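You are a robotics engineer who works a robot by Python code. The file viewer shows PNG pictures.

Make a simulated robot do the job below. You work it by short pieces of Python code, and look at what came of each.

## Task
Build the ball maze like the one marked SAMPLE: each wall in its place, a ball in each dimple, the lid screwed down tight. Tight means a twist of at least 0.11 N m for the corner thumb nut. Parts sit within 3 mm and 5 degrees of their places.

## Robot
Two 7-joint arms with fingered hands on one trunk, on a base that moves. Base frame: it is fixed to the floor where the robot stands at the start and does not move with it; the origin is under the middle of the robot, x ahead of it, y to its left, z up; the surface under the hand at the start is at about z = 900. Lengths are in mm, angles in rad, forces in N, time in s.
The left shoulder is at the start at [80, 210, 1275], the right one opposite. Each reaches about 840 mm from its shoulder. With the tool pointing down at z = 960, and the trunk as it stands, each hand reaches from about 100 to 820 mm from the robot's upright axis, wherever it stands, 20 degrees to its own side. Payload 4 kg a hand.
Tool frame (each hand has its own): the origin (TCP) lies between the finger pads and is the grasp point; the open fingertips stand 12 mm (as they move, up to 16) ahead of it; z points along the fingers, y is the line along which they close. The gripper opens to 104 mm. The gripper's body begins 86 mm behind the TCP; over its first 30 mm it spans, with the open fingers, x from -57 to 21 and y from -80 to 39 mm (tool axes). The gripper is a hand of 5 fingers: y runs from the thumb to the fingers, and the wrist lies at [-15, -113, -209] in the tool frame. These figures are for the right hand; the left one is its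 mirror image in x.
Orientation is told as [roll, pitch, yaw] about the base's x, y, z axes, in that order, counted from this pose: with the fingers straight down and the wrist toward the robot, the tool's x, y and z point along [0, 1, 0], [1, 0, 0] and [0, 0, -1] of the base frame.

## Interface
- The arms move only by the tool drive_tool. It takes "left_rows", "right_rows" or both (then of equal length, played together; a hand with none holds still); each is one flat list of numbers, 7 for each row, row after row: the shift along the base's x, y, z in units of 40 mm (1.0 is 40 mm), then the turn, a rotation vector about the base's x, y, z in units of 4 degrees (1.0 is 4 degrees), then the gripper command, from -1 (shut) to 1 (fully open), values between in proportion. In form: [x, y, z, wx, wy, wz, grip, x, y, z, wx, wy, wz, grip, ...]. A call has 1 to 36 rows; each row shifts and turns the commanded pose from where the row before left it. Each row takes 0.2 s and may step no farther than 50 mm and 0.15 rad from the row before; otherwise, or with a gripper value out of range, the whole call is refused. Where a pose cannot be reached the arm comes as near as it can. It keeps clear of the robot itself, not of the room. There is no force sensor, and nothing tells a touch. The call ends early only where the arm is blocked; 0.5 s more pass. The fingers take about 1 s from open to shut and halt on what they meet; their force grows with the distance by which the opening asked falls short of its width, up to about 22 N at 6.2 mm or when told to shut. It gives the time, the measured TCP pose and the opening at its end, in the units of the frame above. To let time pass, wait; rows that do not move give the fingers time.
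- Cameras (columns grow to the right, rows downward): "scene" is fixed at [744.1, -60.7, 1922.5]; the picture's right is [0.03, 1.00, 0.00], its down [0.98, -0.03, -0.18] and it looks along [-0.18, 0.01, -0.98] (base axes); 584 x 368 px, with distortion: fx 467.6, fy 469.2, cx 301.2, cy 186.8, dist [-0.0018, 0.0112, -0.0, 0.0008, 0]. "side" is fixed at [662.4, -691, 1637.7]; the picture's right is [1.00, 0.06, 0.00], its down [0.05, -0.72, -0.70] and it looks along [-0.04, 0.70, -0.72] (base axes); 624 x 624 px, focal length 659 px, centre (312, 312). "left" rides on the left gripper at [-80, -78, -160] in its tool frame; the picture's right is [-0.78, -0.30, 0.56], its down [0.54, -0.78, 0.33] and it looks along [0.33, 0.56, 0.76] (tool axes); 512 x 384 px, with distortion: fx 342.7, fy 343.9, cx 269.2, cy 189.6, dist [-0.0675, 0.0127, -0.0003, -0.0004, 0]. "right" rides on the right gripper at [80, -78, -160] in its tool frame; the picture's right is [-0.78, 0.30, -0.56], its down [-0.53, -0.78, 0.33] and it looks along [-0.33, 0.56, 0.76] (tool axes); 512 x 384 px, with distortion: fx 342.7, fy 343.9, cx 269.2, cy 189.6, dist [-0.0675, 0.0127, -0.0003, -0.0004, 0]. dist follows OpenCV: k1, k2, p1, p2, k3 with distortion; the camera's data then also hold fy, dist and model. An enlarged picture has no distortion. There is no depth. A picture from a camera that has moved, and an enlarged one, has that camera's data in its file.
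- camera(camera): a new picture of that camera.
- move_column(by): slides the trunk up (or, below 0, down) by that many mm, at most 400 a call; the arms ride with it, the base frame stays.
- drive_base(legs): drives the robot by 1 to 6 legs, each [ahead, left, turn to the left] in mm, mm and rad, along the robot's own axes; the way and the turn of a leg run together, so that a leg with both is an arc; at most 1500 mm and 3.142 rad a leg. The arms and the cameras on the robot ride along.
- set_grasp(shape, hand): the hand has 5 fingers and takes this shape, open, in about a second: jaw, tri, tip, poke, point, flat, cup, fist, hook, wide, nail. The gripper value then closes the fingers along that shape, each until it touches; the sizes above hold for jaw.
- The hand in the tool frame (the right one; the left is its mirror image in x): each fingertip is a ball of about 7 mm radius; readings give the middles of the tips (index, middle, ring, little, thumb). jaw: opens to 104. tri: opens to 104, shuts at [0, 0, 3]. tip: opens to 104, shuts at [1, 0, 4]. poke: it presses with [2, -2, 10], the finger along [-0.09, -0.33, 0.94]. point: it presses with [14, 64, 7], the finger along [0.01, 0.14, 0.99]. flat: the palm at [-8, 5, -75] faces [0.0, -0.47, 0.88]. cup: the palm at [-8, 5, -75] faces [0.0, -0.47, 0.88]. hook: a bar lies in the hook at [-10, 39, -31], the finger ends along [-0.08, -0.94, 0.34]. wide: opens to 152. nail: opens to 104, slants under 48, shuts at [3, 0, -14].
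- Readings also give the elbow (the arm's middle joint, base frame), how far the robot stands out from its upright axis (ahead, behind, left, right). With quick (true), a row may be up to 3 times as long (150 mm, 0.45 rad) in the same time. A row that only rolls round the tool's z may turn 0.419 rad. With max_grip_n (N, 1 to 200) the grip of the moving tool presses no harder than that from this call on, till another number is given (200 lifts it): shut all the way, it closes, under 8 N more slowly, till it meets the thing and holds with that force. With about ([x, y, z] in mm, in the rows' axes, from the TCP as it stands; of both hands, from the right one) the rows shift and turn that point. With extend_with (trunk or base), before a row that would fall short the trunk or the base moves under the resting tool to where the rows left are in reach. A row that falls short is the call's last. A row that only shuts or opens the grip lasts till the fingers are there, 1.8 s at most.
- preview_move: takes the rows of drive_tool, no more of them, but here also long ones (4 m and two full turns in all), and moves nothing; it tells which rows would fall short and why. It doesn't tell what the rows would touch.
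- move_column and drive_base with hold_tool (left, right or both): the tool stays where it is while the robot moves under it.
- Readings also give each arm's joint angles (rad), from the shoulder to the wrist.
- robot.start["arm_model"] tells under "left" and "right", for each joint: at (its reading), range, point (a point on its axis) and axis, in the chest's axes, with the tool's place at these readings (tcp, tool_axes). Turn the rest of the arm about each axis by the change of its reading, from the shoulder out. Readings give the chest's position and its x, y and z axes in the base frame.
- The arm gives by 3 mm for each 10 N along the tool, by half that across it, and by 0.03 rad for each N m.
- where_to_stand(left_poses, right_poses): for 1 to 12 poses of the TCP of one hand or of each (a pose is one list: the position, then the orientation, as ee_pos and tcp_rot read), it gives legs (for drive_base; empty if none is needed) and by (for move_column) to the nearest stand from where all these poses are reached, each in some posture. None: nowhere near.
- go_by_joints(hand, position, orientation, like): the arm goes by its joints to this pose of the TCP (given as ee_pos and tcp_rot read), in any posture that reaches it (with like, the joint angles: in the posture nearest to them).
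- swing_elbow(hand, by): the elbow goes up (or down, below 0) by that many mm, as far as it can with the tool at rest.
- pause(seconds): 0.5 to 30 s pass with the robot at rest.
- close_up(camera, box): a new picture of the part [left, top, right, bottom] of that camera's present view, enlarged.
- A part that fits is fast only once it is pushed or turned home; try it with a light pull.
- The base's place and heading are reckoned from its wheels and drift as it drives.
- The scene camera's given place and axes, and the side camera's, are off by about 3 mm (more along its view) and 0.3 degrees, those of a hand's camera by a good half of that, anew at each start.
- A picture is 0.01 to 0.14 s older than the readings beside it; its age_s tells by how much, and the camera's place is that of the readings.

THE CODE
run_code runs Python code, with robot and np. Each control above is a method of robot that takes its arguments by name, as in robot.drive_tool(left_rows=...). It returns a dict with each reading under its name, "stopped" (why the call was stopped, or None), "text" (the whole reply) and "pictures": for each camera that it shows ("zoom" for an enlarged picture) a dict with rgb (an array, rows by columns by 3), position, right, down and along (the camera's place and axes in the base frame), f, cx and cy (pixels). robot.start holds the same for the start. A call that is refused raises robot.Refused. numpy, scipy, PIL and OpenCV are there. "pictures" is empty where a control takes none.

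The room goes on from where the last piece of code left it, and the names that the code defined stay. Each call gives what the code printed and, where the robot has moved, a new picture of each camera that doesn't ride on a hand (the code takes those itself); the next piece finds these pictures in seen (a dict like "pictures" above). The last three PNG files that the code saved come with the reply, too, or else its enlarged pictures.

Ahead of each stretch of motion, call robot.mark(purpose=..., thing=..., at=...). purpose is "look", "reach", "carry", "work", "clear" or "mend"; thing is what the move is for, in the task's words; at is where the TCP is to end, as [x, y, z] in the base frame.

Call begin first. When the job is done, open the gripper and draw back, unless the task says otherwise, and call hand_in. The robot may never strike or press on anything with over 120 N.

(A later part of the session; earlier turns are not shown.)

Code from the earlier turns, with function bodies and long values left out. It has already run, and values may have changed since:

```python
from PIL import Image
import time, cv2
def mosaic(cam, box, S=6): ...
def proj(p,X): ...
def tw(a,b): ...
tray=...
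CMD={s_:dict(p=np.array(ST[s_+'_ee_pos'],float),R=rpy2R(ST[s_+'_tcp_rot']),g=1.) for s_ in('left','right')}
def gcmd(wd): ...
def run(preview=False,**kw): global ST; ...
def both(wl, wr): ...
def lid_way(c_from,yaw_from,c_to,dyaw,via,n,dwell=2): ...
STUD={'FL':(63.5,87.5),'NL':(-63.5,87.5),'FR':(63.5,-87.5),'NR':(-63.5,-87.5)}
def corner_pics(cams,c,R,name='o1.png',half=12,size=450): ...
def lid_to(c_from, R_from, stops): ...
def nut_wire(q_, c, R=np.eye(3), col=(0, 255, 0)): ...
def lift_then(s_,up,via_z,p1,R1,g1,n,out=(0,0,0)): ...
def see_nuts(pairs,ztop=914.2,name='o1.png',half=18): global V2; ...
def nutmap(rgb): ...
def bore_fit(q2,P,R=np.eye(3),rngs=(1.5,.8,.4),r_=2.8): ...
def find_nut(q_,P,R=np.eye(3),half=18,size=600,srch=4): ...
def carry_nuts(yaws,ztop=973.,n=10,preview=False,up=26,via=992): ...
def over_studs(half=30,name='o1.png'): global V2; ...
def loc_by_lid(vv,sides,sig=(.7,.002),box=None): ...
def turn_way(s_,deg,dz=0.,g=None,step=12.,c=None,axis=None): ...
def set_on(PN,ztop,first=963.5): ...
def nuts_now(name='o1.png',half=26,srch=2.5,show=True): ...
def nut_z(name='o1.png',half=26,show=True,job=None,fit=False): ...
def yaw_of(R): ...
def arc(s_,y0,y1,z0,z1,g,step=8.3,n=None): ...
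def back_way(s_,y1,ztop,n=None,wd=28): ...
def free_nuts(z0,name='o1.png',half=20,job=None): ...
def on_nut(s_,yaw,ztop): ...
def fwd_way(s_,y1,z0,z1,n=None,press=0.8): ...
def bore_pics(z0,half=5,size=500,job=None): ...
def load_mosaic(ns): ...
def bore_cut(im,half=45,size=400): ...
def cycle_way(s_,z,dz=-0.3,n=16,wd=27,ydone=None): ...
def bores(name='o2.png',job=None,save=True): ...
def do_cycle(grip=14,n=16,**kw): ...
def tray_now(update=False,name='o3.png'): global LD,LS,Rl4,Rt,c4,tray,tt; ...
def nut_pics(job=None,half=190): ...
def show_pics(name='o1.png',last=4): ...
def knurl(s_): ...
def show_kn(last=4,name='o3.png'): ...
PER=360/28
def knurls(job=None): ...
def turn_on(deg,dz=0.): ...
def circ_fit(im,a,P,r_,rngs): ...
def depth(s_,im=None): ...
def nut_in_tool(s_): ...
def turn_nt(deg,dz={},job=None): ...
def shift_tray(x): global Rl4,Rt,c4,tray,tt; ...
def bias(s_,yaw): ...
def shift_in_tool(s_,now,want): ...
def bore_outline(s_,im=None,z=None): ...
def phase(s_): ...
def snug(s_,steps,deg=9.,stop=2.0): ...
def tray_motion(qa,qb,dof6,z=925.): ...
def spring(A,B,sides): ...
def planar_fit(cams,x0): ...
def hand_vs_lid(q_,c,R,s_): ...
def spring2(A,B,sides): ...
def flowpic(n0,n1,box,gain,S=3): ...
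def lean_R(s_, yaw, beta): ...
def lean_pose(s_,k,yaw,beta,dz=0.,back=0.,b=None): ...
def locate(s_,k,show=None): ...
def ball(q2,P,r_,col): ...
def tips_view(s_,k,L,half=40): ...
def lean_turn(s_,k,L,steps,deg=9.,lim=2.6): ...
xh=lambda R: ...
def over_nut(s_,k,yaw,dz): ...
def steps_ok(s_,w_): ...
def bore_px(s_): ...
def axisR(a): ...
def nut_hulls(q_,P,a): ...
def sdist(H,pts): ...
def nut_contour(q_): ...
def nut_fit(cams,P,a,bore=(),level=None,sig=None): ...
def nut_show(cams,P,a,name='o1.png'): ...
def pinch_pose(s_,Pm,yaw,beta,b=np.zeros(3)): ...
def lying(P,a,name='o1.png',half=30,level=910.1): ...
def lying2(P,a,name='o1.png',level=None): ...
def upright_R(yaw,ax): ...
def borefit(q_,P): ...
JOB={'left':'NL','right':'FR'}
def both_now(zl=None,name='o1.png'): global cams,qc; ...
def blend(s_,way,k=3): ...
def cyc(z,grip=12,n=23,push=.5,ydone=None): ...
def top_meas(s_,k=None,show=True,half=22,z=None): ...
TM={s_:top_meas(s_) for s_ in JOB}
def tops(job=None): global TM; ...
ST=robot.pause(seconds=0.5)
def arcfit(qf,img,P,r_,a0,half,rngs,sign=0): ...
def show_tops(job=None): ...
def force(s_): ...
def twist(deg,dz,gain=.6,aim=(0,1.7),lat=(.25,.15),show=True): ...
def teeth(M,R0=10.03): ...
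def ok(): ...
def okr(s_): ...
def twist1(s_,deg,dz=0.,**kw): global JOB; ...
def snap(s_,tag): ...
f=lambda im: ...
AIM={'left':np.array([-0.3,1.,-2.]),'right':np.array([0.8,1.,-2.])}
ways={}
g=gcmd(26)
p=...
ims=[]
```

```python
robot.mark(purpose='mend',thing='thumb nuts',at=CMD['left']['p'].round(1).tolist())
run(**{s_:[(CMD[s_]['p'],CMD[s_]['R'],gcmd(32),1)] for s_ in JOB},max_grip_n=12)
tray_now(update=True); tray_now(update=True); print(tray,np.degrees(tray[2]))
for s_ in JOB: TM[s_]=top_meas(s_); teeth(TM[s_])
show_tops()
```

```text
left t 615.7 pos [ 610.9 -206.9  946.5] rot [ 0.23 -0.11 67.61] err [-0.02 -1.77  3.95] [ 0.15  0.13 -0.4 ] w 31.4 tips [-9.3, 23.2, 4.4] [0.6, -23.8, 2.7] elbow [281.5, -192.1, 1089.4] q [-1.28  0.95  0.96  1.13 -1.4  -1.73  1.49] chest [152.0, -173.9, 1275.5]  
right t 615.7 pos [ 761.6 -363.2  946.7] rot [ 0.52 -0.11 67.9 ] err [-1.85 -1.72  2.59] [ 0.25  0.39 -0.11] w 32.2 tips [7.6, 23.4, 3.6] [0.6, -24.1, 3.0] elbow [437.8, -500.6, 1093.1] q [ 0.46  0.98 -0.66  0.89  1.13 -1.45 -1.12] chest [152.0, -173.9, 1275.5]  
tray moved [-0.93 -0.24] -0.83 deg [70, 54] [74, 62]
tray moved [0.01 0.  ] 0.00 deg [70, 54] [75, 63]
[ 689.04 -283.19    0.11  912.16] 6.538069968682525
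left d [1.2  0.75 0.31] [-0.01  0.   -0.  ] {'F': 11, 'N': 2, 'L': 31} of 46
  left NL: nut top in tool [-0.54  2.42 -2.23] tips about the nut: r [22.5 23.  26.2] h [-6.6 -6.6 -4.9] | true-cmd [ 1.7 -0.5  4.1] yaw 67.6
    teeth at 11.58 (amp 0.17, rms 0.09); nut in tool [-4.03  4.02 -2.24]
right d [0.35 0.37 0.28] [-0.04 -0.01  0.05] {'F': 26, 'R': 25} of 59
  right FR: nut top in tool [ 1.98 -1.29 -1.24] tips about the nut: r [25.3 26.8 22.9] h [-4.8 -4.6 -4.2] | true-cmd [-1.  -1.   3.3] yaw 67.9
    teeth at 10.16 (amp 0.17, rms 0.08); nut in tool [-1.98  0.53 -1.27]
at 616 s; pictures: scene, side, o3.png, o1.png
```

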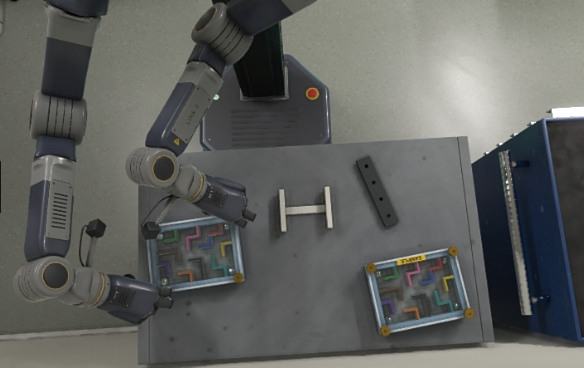

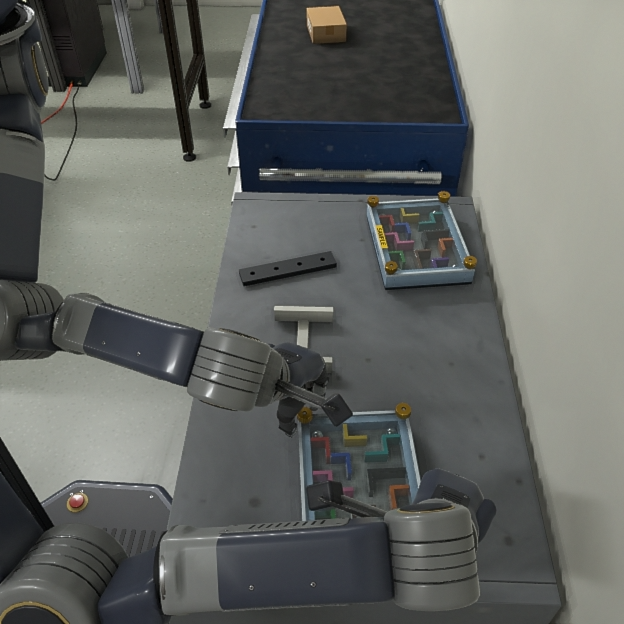

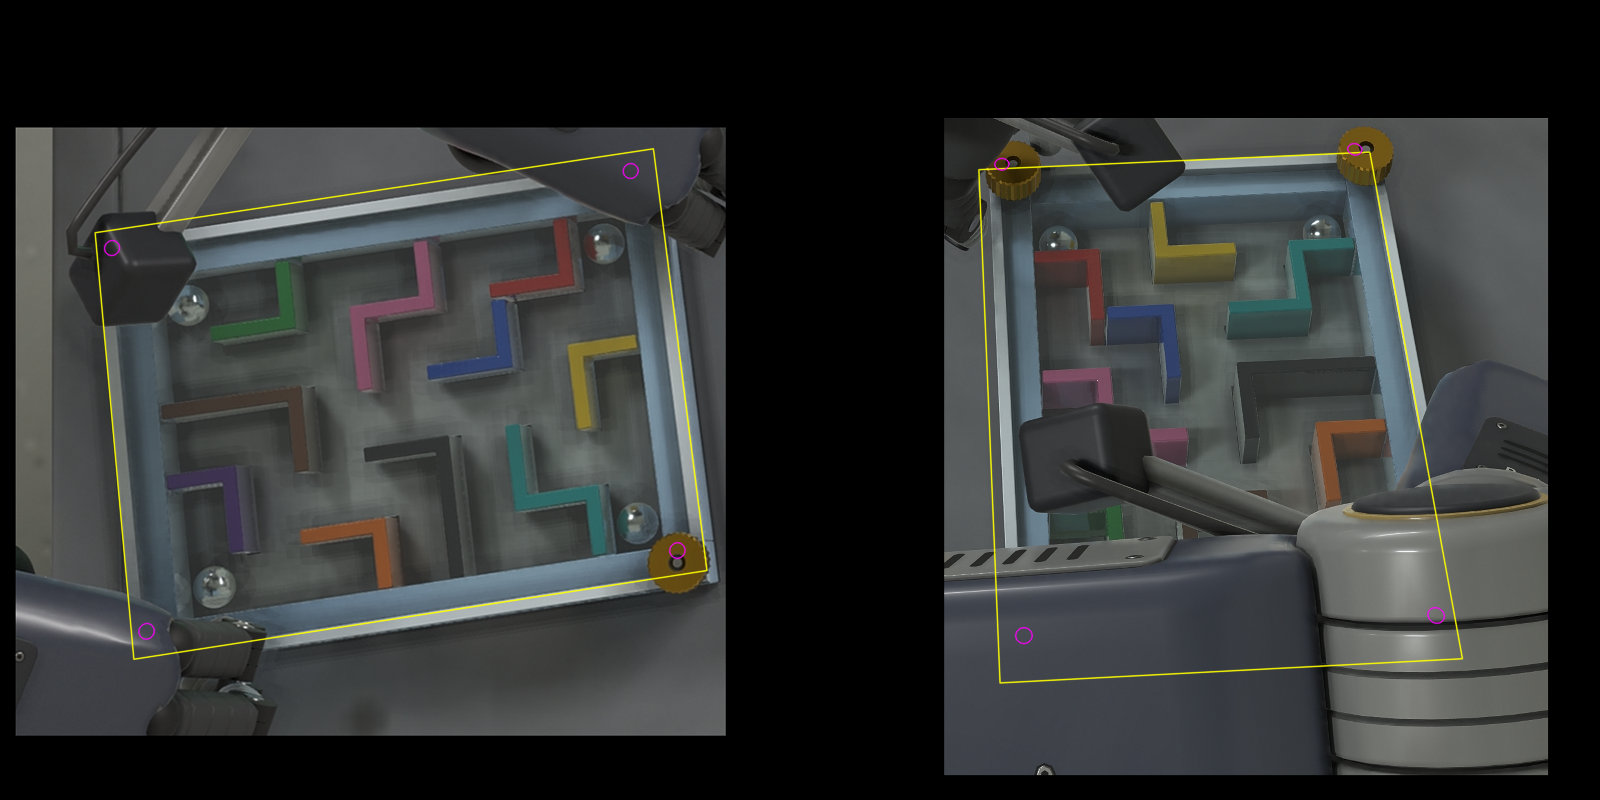

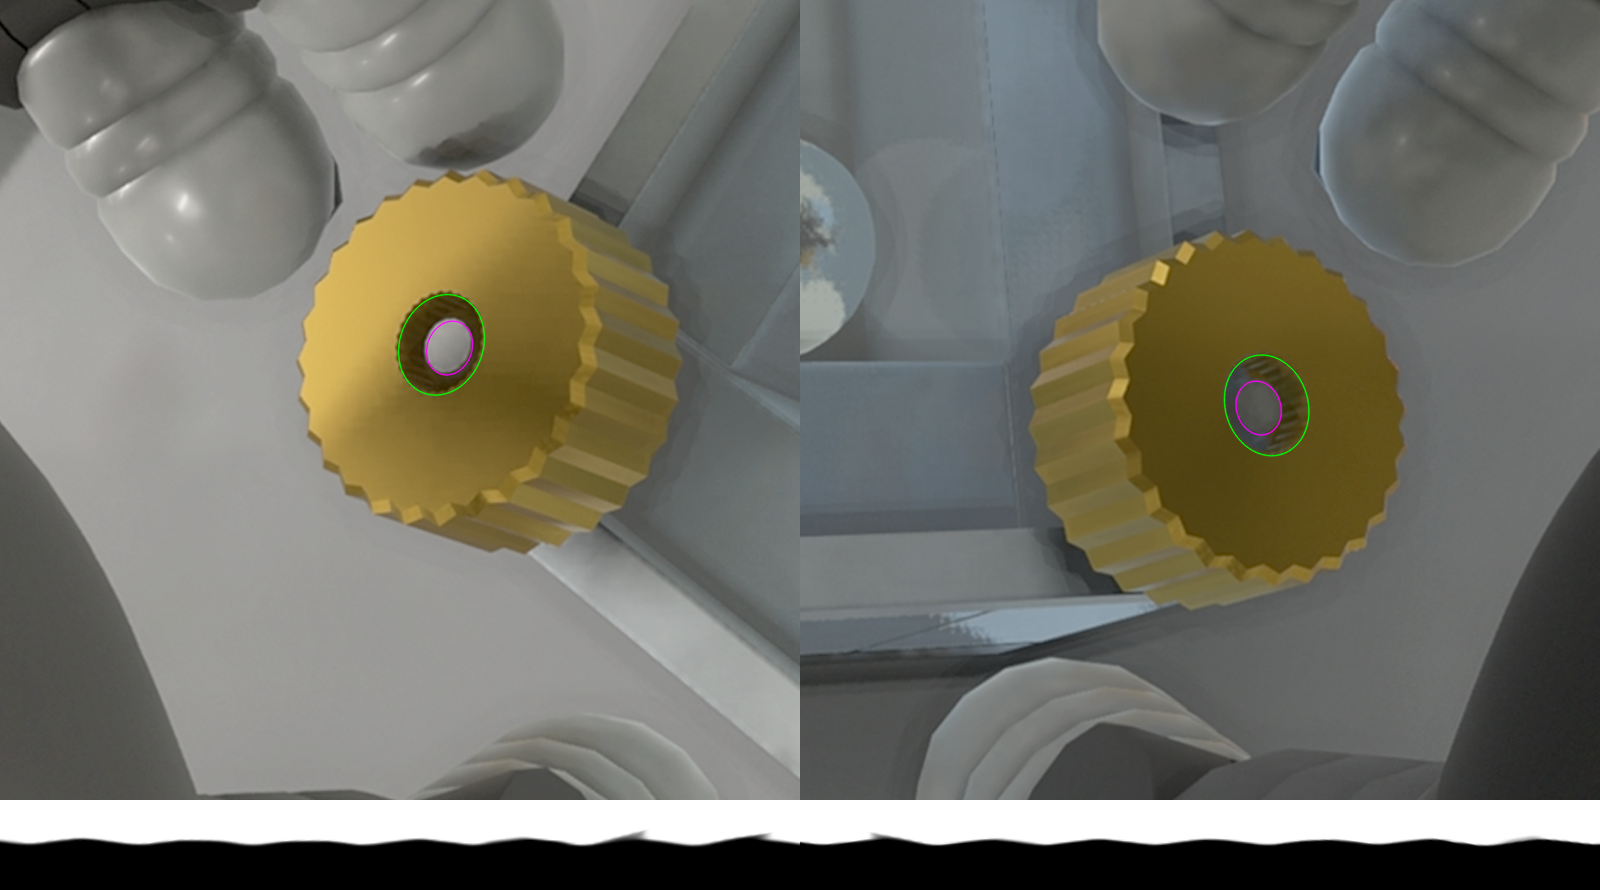

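```python
shift_tray([4.2,0.2,0.]); tray_now(update=True); tray_now(update=True); print(tray,np.degrees(tray[2]))
for s_ in JOB: TM[s_]=top_meas(s_); teeth(TM[s_])
show_tops()
```

```text
tray moved [-0.74  0.2 ] -0.01 deg [150, 100] [151, 105]
tray moved [-0.  0.] -0.00 deg [150, 100] [151, 105]
[ 692.49 -282.79    0.11  912.16] 6.527425153756272
left d [1.19 0.73 0.33] [0.01 0.02 0.01] {'F': 4, 'N': 31, 'L': 31} of 68
  left NL: nut top in tool [-3.59  4.16 -2.22] tips about the nut: r [19.9 22.7 28.3] h [-6.6 -6.6 -4.9] | true-cmd [ 1.6 -0.5  4.1] yaw 67.6
    teeth at 11.69 (amp 0.17, rms 0.09); nut in tool [-4.03  4.03 -2.22]
right d [0.44 0.39 0.35] [-0.01 -0.01  0.06] {'F': 37, 'R': 25} of 69
  right FR: nut top in tool [-0.98  0.32 -1.2 ] tips about the nut: r [24.6 24.2 24.5] h [-4.8 -4.6 -4.2] | true-cmd [-0.9 -1.   3.4] yaw 67.9
    teeth at 10.21 (amp 0.17, rms 0.08); nut in tool [-2.01  0.56 -1.2 ]
at 616 s; pictures: o3.png, o1.png
```

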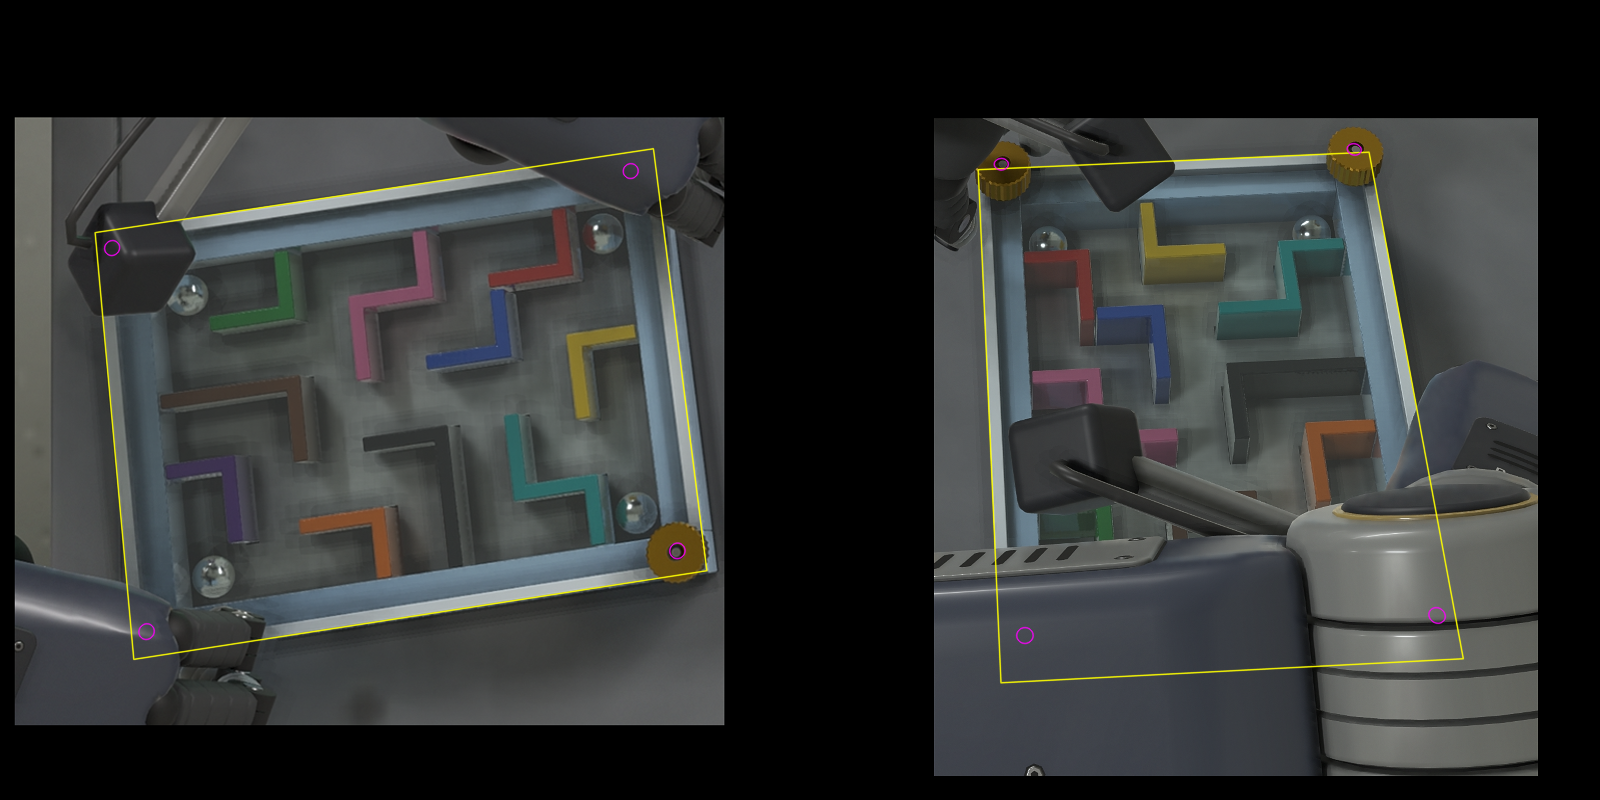

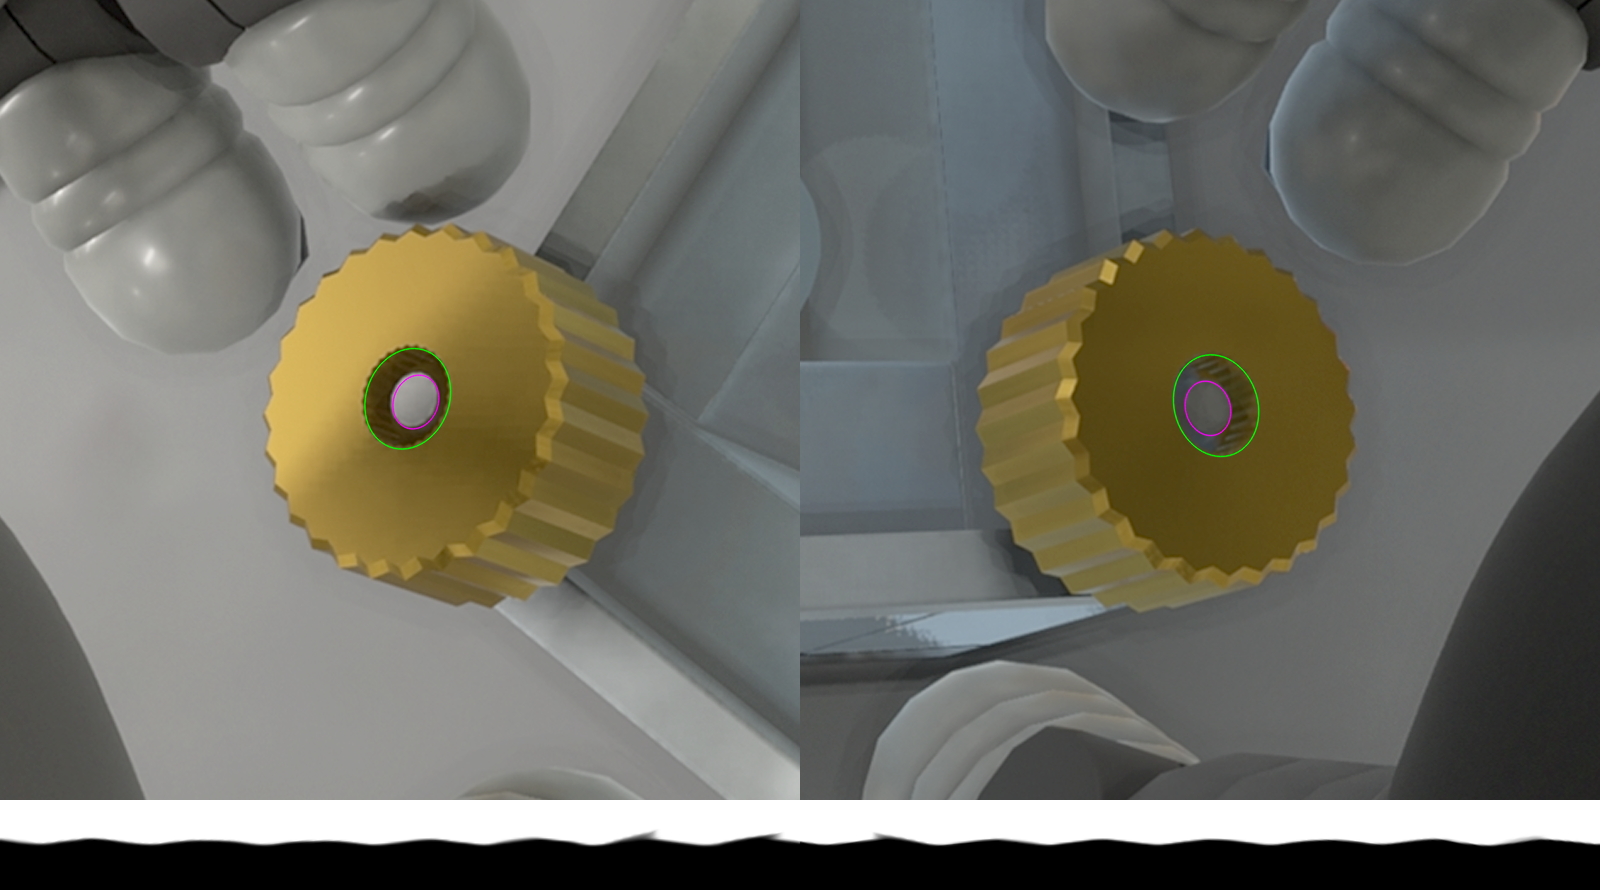

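```python
ways={}; g=gcmd(24); AIM={'left':np.array([0.,1.,-2.3]),'right':np.array([0.3,1.,-2.2])}
for s_ in JOB:
    c=CMD[s_]; p=c['p']+c['R']@(TM[s_]['rb']-AIM[s_]); ways[s_]=[(p,c['R'],c['g'],1),(p,c['R'],g,1),(p,c['R'],-1,1)]
robot.mark(purpose='reach',thing='thumb nuts',at=p.round(1).tolist()); run(**ways,max_grip_n=12)
def side_meas(s_):
    TM[s_]=M=top_meas(s_); teeth(M); qf=M['qf']; a=cv2.GaussianBlur(qf['rgb'].astype(np.float32),(0,0),.7); gold=np.clip(((a[...,0]+4)/(a[...,2]+4)-1.1)/.9,0,1).astype(np.float32)
    Pb,e1=arcfit(qf,a,M['Pb'],2.8,0,178,(.45,.3)); Pt,e2=arcfit(qf,a,Pb-[0,0,.85],1.5,0,178,(.35,.2)); ut,ub=proj(qf,Pt)[0],proj(qf,Pb)[0]; e=proj(qf,Pb-[0,0,1])[0]-ub; M['dep']=(ut-ub)@e/(e@e); M['Pt']=Pt
    ang=np.radians(np.arange(0,360,.5)); rr=np.arange(2.7,2.96,.02); pts=Pb+np.stack([rr[:,None]*np.cos(ang),rr[:,None]*np.sin(ang),0*rr[:,None]*ang],-1); U=proj(qf,pts.reshape(-1,3)).reshape(len(rr),len(ang),2).astype(np.float32)
    prof=cv2.remap(a[...,0],U[...,0],U[...,1],cv2.INTER_CUBIC).mean(0); F=np.fft.rfft(prof-prof.mean()); M['phb']=(np.degrees(-np.angle(F[28]))/28-np.degrees(tray[2]))%PER
    print('    depth %.3f (fit %.2f %.2f), bore teeth %.2f, bore in tool'%(M['dep'],e1,e2,M['phb']),(M['Rv'].T@(Pb-M['tv'])).round(2),'tips',M['T'].tolist()); M['Pb']=Pb
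for s_ in JOB: side_meas(s_)
show_tops()
```

```text
left t 618.0 pos [ 617.4 -204.9  945.3] rot [ 0.34 -0.11 67.61] err [ 1.61 -1.07  2.83] [ 0.19  0.23 -0.4 ] w 16.6 tips [-9.0, 14.3, 3.4] [0.7, -14.0, 2.0] elbow [282.8, -192.4, 1092.2] q [-1.26  0.95  0.96  1.12 -1.4  -1.72  1.49] chest [153.6, -174.7, 1274.8]  
right t 618.0 pos [ 764.  -365.3  946.1] rot [ 0.46 -0.06 67.78] err [-1.42 -2.55  2.99] [ 0.18  0.36 -0.23] w 16.4 tips [8.2, 15.2, 3.7] [0.2, -13.0, 1.9] elbow [439.7, -498.1, 1097.6] q [ 0.45  0.99 -0.66  0.87  1.13 -1.44 -1.13] chest [153.6, -174.7, 1274.8]  
left d [-0.21 -0.21  0.91] [-0.01 -0.01 -0.02] {'F': 13, 'N': 24, 'L': 34} of 73
  left NL: nut top in tool [ 0.38  1.51 -2.5 ] tips about the nut: r [15.9 14.4 15.5] h [-5.9 -5.8 -4.5] | true-cmd [ 1.4 -0.9  3.9] yaw 67.5
    teeth at 11.65 (amp 0.17, rms 0.70); nut in tool [-0.05  1.35 -2.5 ]
    depth 0.825 (fit 0.03 0.02), bore teeth 5.20, bore in tool [ 0.    1.61 -2.5 ] tips [[-9.0, 14.3, 3.4], [9.5, 12.6, 3.3], [0.7, -14.0, 2.0]]
right d [0.45 1.79 0.5 ] [ 0.04 -0.02  0.16] {'F': 37, 'R': 37} of 76
  right FR: nut top in tool [ 0.94  0.02 -2.12] tips about the nut: r [16.8 16.1 13. ] h [-5.8 -5.2 -4. ] | true-cmd [-1.  -0.2  3.4] yaw 68.0
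    teeth at 10.60 (amp 0.17, rms 0.60); nut in tool [ 0.92  2.12 -2.12]
    depth 0.794 (fit 0.04 0.02), bore teeth 4.18, bore in tool [ 0.93  2.25 -2.12] tips [[8.2, 15.2, 3.7], [-9.2, 12.5, 3.1], [0.2, -13.0, 1.9]]
at 618 s; pictures: scene, side, o1.png
```

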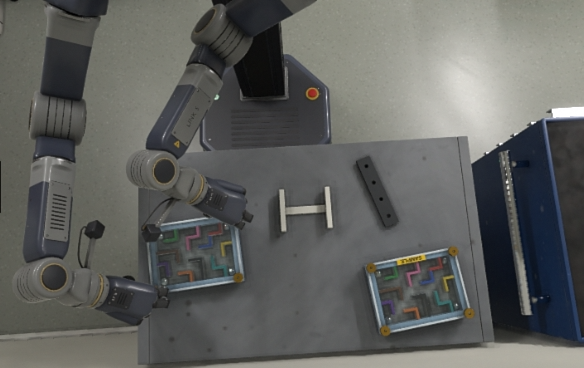

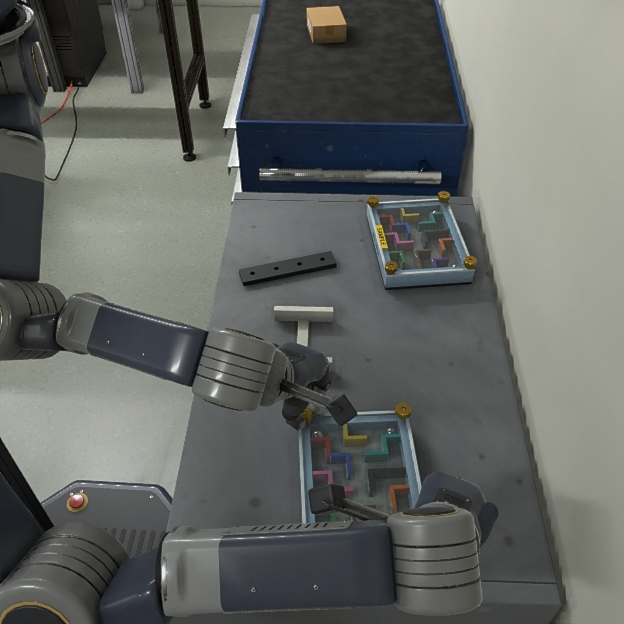

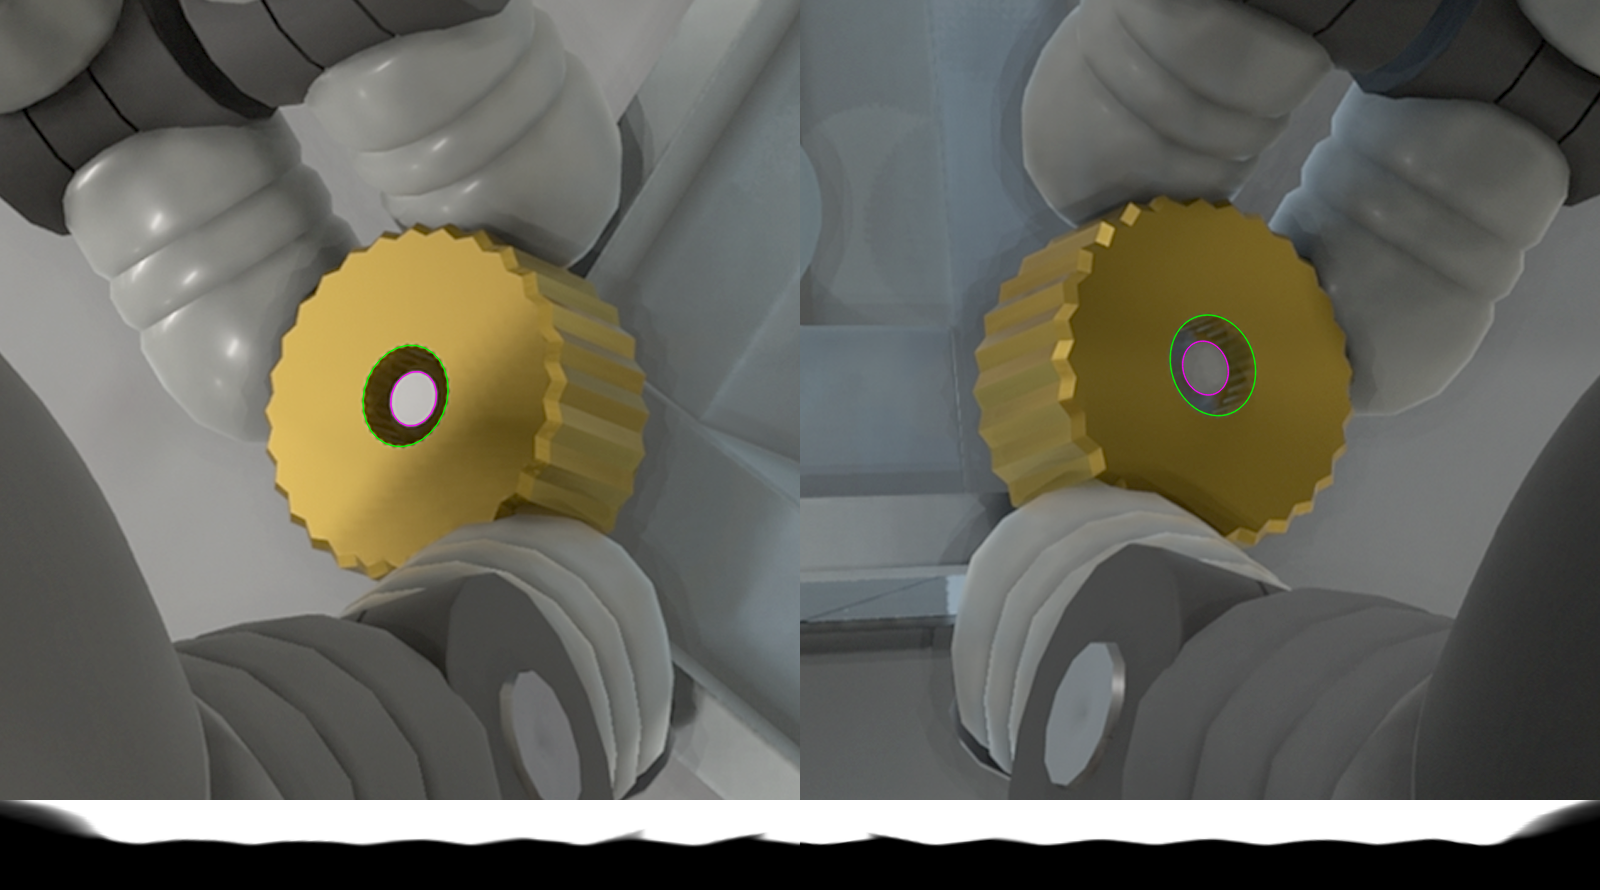

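```python
TURNED={'NL':45.,'FR':59.}
def side_turn(s_,deg,grip,step=4.5,dx=0.,dy=0.,dz=0.):
    c=CMD[s_]; A=c['p']+c['R']@np.r_[AIM[s_][:2],0]; w=turn_way(s_,-deg,dz,g=-1,step=step,axis=A); n=len(w); w=[(p+c['R']@[dx,dy,0]*(i+1)/n,R,g,k) for i,(p,R,g,k) in enumerate(w)]
    robot.mark(purpose='work',thing='thumb nut',at=w[-1][0].round(1).tolist()); run(**{s_:w},max_grip_n=grip)
    old=TM[s_]; side_meas(s_); M=TM[s_]; dy_=(yaw_of(old['Rv'])-yaw_of(M['Rv'])+180)%360-180; dn=(old['phb']-M['phb']+1.5)%PER-1.5; TURNED[JOB[s_]]+=dn
    print('    => hand %.1f, nut %.1f, past seat %.1f'%(dy_,dn,TURNED[JOB[s_]])); return dn
side_turn('left',9,12); show_tops({'left':'NL'})
```

```text
left t 618.9 pos [ 616.9 -204.5  945.4] rot [ 0.    0.11 58.67] err [ 1.25 -0.74  2.93] [-0.15  0.02 -0.34] w 16.7 tips [-9.0, 14.3, 3.4] [-2.0, -12.9, 1.8] elbow [271.6, -189.1, 1079.7] q [-1.32  0.9   0.97  1.22 -1.36 -1.65  1.34] chest [151.2, -174.7, 1274.3]  
left d [-0.61  0.03  0.13] [-0.    0.02 -0.04] {'N': 31, 'L': 34} of 66
  left NL: nut top in tool [-0.18  1.28 -2.78] tips about the nut: r [15.7 14.9 14.3] h [-6.2 -6.1 -4.6] | true-cmd [ 1.  -0.4  3.6] yaw 58.6
    teeth at 10.82 (amp 0.17, rms 1.02); nut in tool [-0.6   1.29 -2.78]
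    depth 0.841 (fit 0.03 0.02), bore teeth 4.60, bore in tool [-0.55  1.5  -2.78] tips [[-9.0, 14.3, 3.4], [9.5, 12.6, 3.3], [-2.0, -12.9, 1.8]]
    => hand 8.9, nut 0.6, past seat 45.6
at 619 s; pictures: scene, side, o1.png
```

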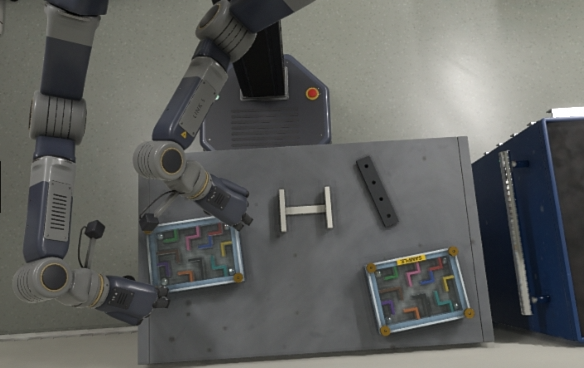

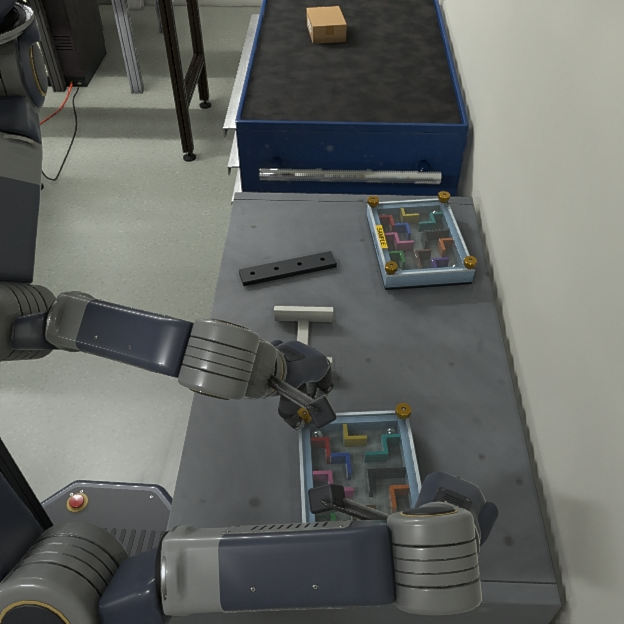

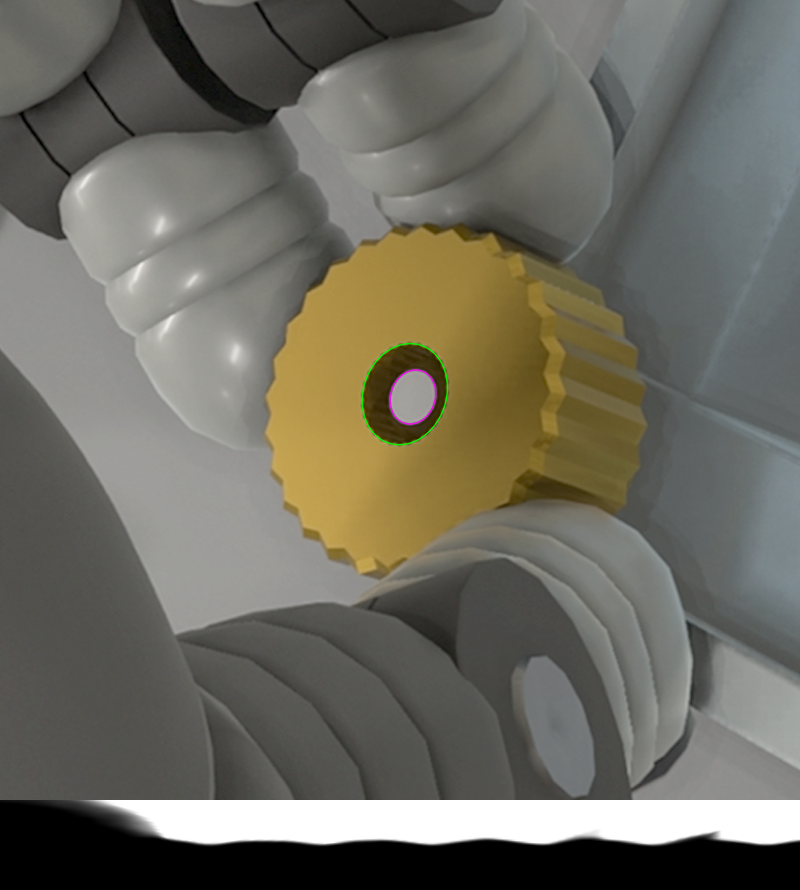

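```python
side_turn('left',9,17); show_tops({'left':'NL'})
```

```text
left t 619.6 pos [ 616.3 -204.4  945.1] rot [ 0.23 -0.11 49.56] err [ 0.78 -0.73  2.63] [ 0.19  0.06 -0.45] w 14.3 tips [-8.2, 13.9, 3.7] [-2.7, -13.1, 2.1] elbow [255.4, -177.9, 1070.0] q [-1.35  0.85  0.96  1.3  -1.3  -1.59  1.18] chest [150.9, -174.5, 1274.3]  
left d [0.09 0.48 0.31] [0.   0.02 0.06] {'N': 32, 'L': 33} of 67
  left NL: nut top in tool [ 0.26  1.74 -2.34] tips about the nut: r [14.8 14.3 15.1] h [-6.  -4.7 -4.4] | true-cmd [ 1.  -1.   4.1] yaw 49.7
    teeth at 10.14 (amp 0.19, rms 1.30); nut in tool [-0.16  1.75 -2.34]
    depth 0.855 (fit 0.03 0.02), bore teeth 4.01, bore in tool [-0.13  2.01 -2.34] tips [[-8.2, 13.9, 3.7], [10.3, 11.9, 2.4], [-2.7, -13.1, 2.1]]
    => hand 9.0, nut 0.6, past seat 46.2
at 620 s; pictures: scene, side, o1.png
```

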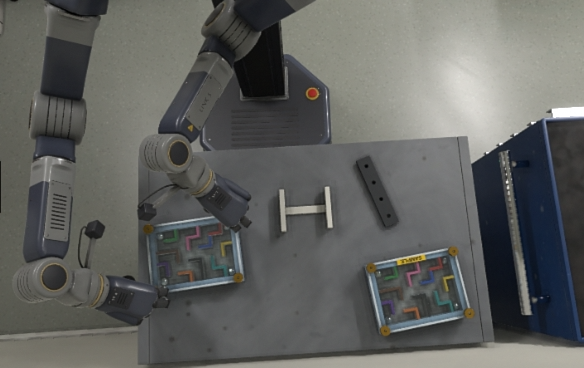

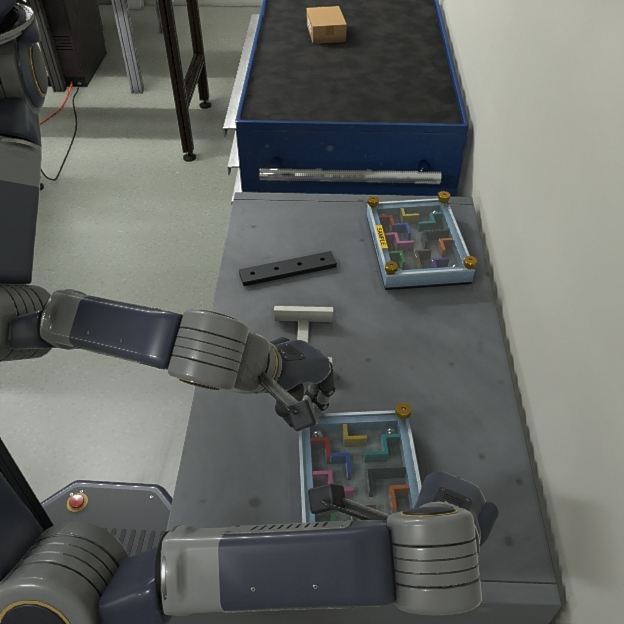

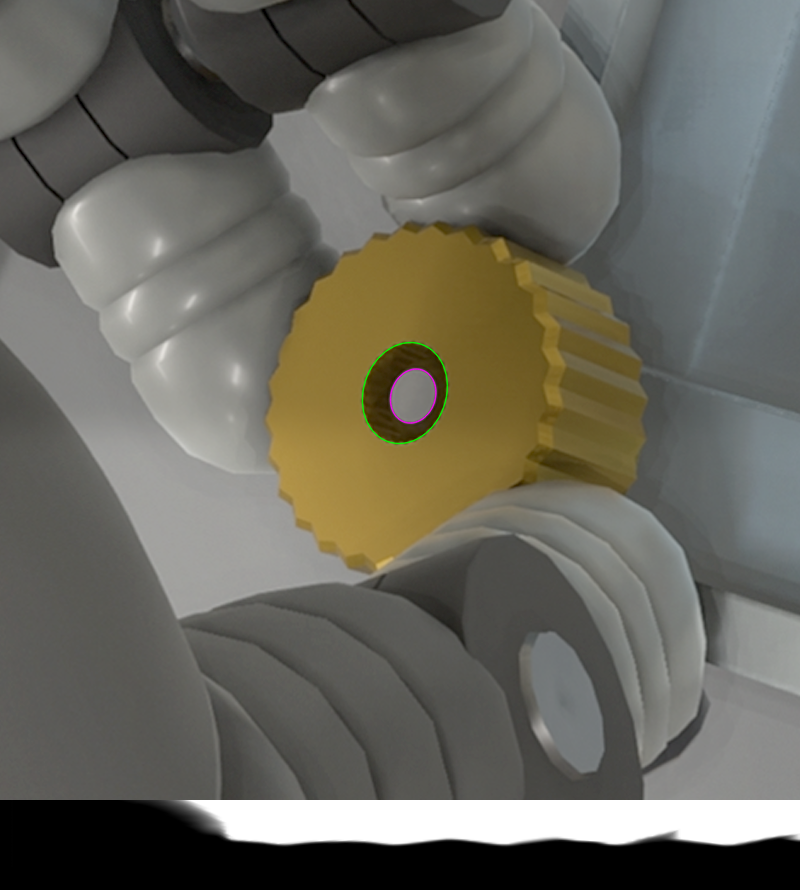

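```python
side_turn('left',9,200); show_tops({'left':'NL'})
```

```text
left t 620.3 pos [ 616.3 -204.5  945. ] rot [ 0.34  0.11 40.57] err [ 0.89 -0.94  2.53] [ 0.14  0.27 -0.44] w 12.2 tips [-9.4, 12.9, 4.9] [-3.1, -12.0, 2.7] elbow [251.3, -168.7, 1056.9] q [-1.38  0.8   0.96  1.39 -1.22 -1.53  1.02] chest [151.3, -175.0, 1274.2]  
left d [0.71 0.34 0.23] [-0.02  0.05  0.15] {'N': 31, 'L': 33} of 65
  left NL: nut top in tool [ 0.91  0.79 -3.01] tips about the nut: r [15.9 13.2 13.4] h [-7.9 -5.5 -5.7] | true-cmd [ 2.  -0.8  3.4] yaw 40.7
    teeth at 6.02 (amp 0.18, rms 1.37); nut in tool [-0.01  1.61 -3.02]
    depth 0.825 (fit 0.03 0.02), bore teeth 12.54, bore in tool [-0.03  1.83 -3.02] tips [[-9.4, 12.9, 4.9], [9.8, 10.6, 2.5], [-3.1, -12.0, 2.7]]
    => hand 9.0, nut 4.3, past seat 50.5
at 620 s; pictures: scene, side, o1.png
```

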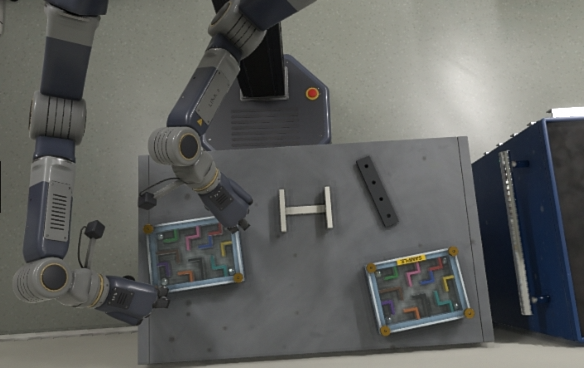

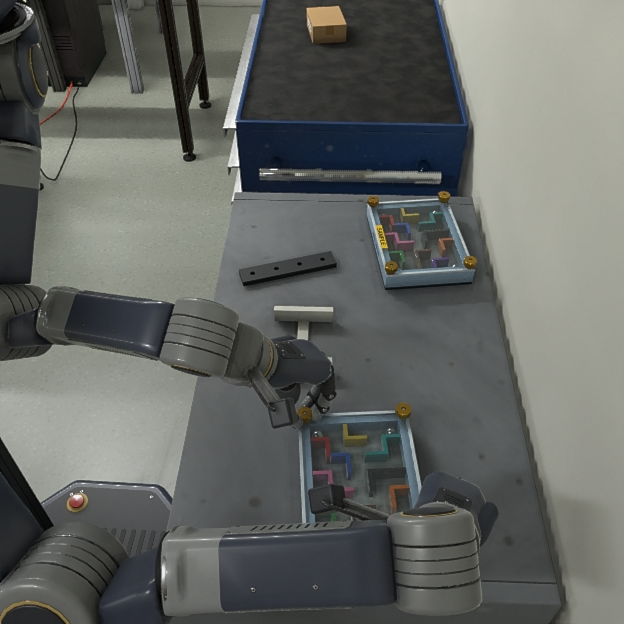

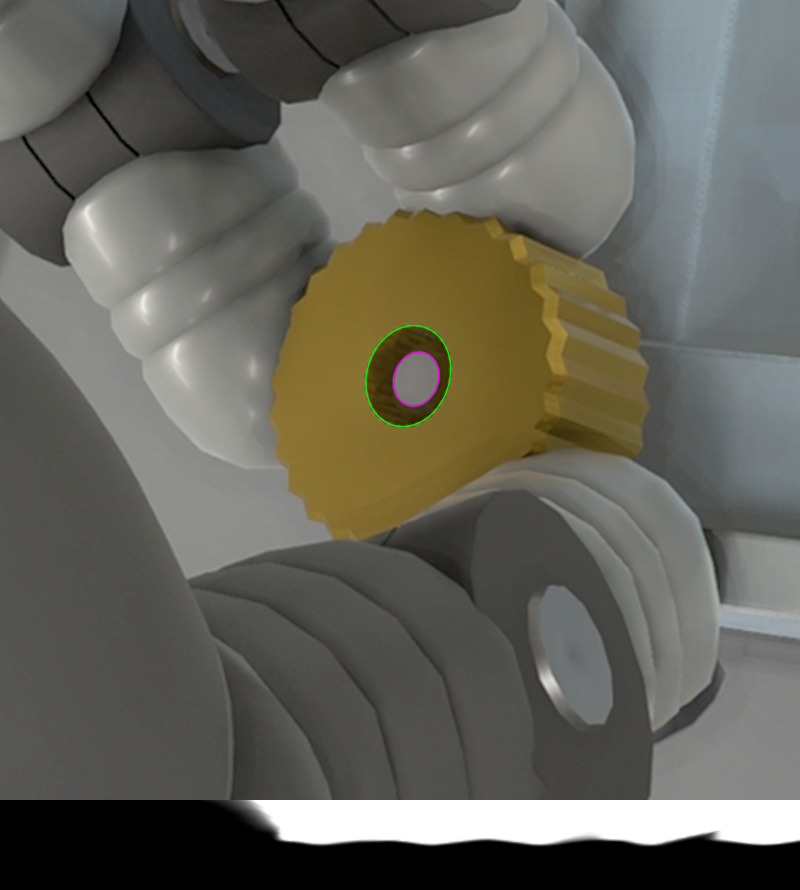

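```python
for i in range(3):
    dn=side_turn('left',9,200); r=TM['left']['rb']
    if dn<1.5 or np.hypot(r[0],r[1]-1.5)>2.2 or r[2]>-.8: break
show_tops({'left':'NL'})
```

```text
left t 621.0 pos [ 616.1 -204.3  944.9] rot [ 0.11  0.17 31.74] err [ 0.78 -0.87  2.43] [-0.04  0.17 -0.27] w 12.1 tips [-9.4, 12.9, 4.9] [-3.1, -12.0, 2.7] elbow [244.0, -162.3, 1048.5] q [-1.42  0.76  0.98  1.47 -1.14 -1.47  0.86] chest [151.5, -175.7, 1273.9]  
left d [-0.72  1.04 -0.5 ] [-0.    0.    0.16] {'F': 2, 'N': 27, 'L': 28} of 62
  left NL: nut top in tool [-0.49  1.59 -4.14] tips about the nut: r [14.4 13.7 13.8] h [-9.  -6.6 -6.8] | true-cmd [ 0.5 -0.2  2.3] yaw 31.9
    teeth at 11.06 (amp 0.18, rms 1.41); nut in tool [-0.39  1.21 -4.14]
    depth 0.827 (fit 0.04 0.02), bore teeth 5.42, bore in tool [-0.52  1.36 -4.14] tips [[-9.4, 12.9, 4.9], [9.8, 10.6, 2.5], [-3.1, -12.0, 2.7]]
    => hand 8.8, nut 7.1, past seat 57.6
left t 621.9 pos [ 616.2 -203.9  945. ] rot [ 0.11  0.23 22.63] err [ 0.96 -0.61  2.53] [-0.03  0.21 -0.38] w 11.9 tips [-9.4, 12.9, 4.9] [-3.1, -12.0, 2.7] elbow [237.9, -150.4, 1041.6] q [-1.43  0.71  0.99  1.54 -1.03 -1.42  0.69] chest [151.7, -175.8, 1274.0]  
left d [-1.49 -1.02  1.75] [-0.01 -0.09 -0.01] {'F': 7, 'N': 33, 'L': 29} of 70
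  left NL: nut top in tool [ 0.99  3.01 -1.2 ] tips about the nut: r [14.3 11.6 15.6] h [-6.1 -3.7 -3.9] | true-cmd [-0.2 -2.   5.2] yaw 22.6
    teeth at 4.08 (amp 0.19, rms 1.44); nut in tool [ 1.03  2.26 -1.2 ]
    depth 0.795 (fit 0.03 0.02), bore teeth 10.63, bore in tool [ 1.04  2.7  -1.2 ] tips [[-9.4, 12.9, 4.9], [9.8, 10.6, 2.5], [-3.1, -12.0, 2.7]]
    => hand 9.4, nut 7.6, past seat 65.3
left t 622.8 pos [ 618.6 -201.1  945. ] rot [ 0.34  0.17 13.58] err [3.41 2.04 2.53] [ 0.25  0.21 -0.43] w 8.7 tips [-7.3, 6.4, 0.9] [9.1, 4.3, -3.6] elbow [239.4, -142.4, 1029.8] q [-1.42  0.66  0.99  1.6  -0.91 -1.38  0.52] chest [153.2, -173.8, 1275.2]  
left d [-0.74 -1.1  -0.79] [ 0.    0.01 -0.03] {'N': 5, 'L': 6} of 26
  left NL: nut top in tool [-0.16 -0.79 -4.09] tips about the nut: r [10.1 12.4 10.6] h [-5.  -6.4 -0.5] | true-cmd [3.  0.3 2.3] yaw 13.5
    teeth at 2.00 (amp 0.18, rms 0.14); nut in tool [-2.93 -8.76 -4.07]
    depth 0.766 (fit 0.04 0.02), bore teeth 8.81, bore in tool [-3.12 -8.68 -4.07] tips [[-7.3, 6.4, 0.9], [8.8, 7.8, 2.3], [9.1, 4.3, -3.6]]
    => hand 9.0, nut 1.8, past seat 67.1
at 623 s; pictures: scene, side, o1.png
```

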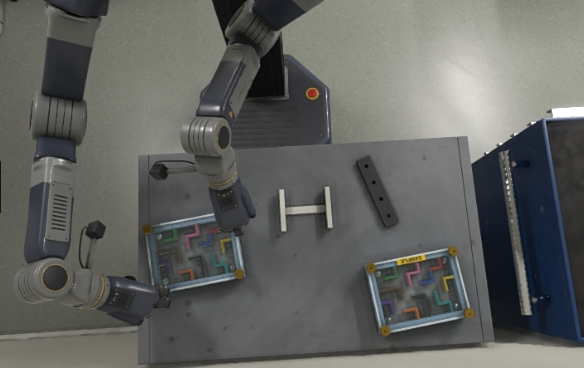

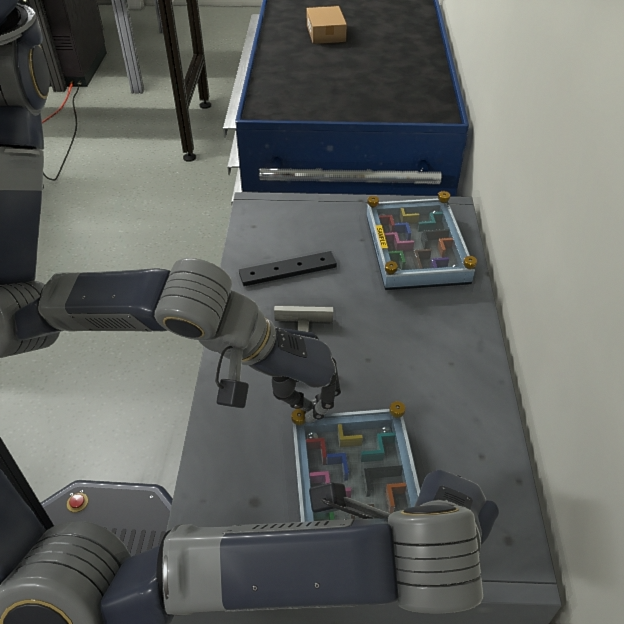

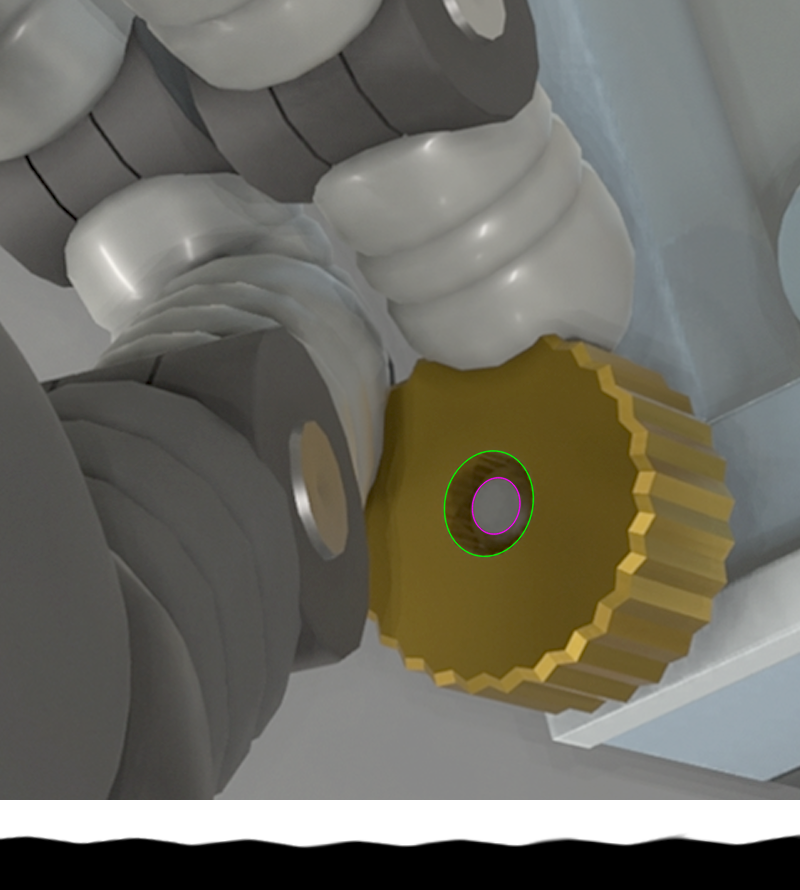

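```python
c=CMD['left']; p=c['p']+c['R']@[1.5,1.5,0]; p2=p+[0,0,19]
robot.mark(purpose='mend',thing='thumb nut',at=p2.round(1).tolist())
run(left=[(p+[0,0,4],c['R'],-1,1),(p2,c['R'],-1,2),(p2,c['R'],gcmd(30),1)],max_grip_n=12)
FRw=tw(*STUD['FR']); th=np.radians(2.4); Rr=np.array([[np.cos(th),-np.sin(th)],[np.sin(th),np.cos(th)]]); d=FRw+Rr@(tray[:2]-FRw)-tray[:2]
```

```text
left t 624.7 pos [ 617.4 -200.9  963.7] rot [ 0.23  0.29 13.46] err [1.11 0.43 2.23] [ 0.11  0.29 -0.54] w 29.9 tips [-8.3, 21.2, 4.0] [0.3, -23.8, 3.0] elbow [242.9, -150.3, 1039.1] q [-1.41  0.7   0.97  1.63 -0.93 -1.42  0.48] chest [152.1, -172.9, 1275.2]  
[-3.27 -3.13] (x)
at 625 s; pictures: scene, side
```

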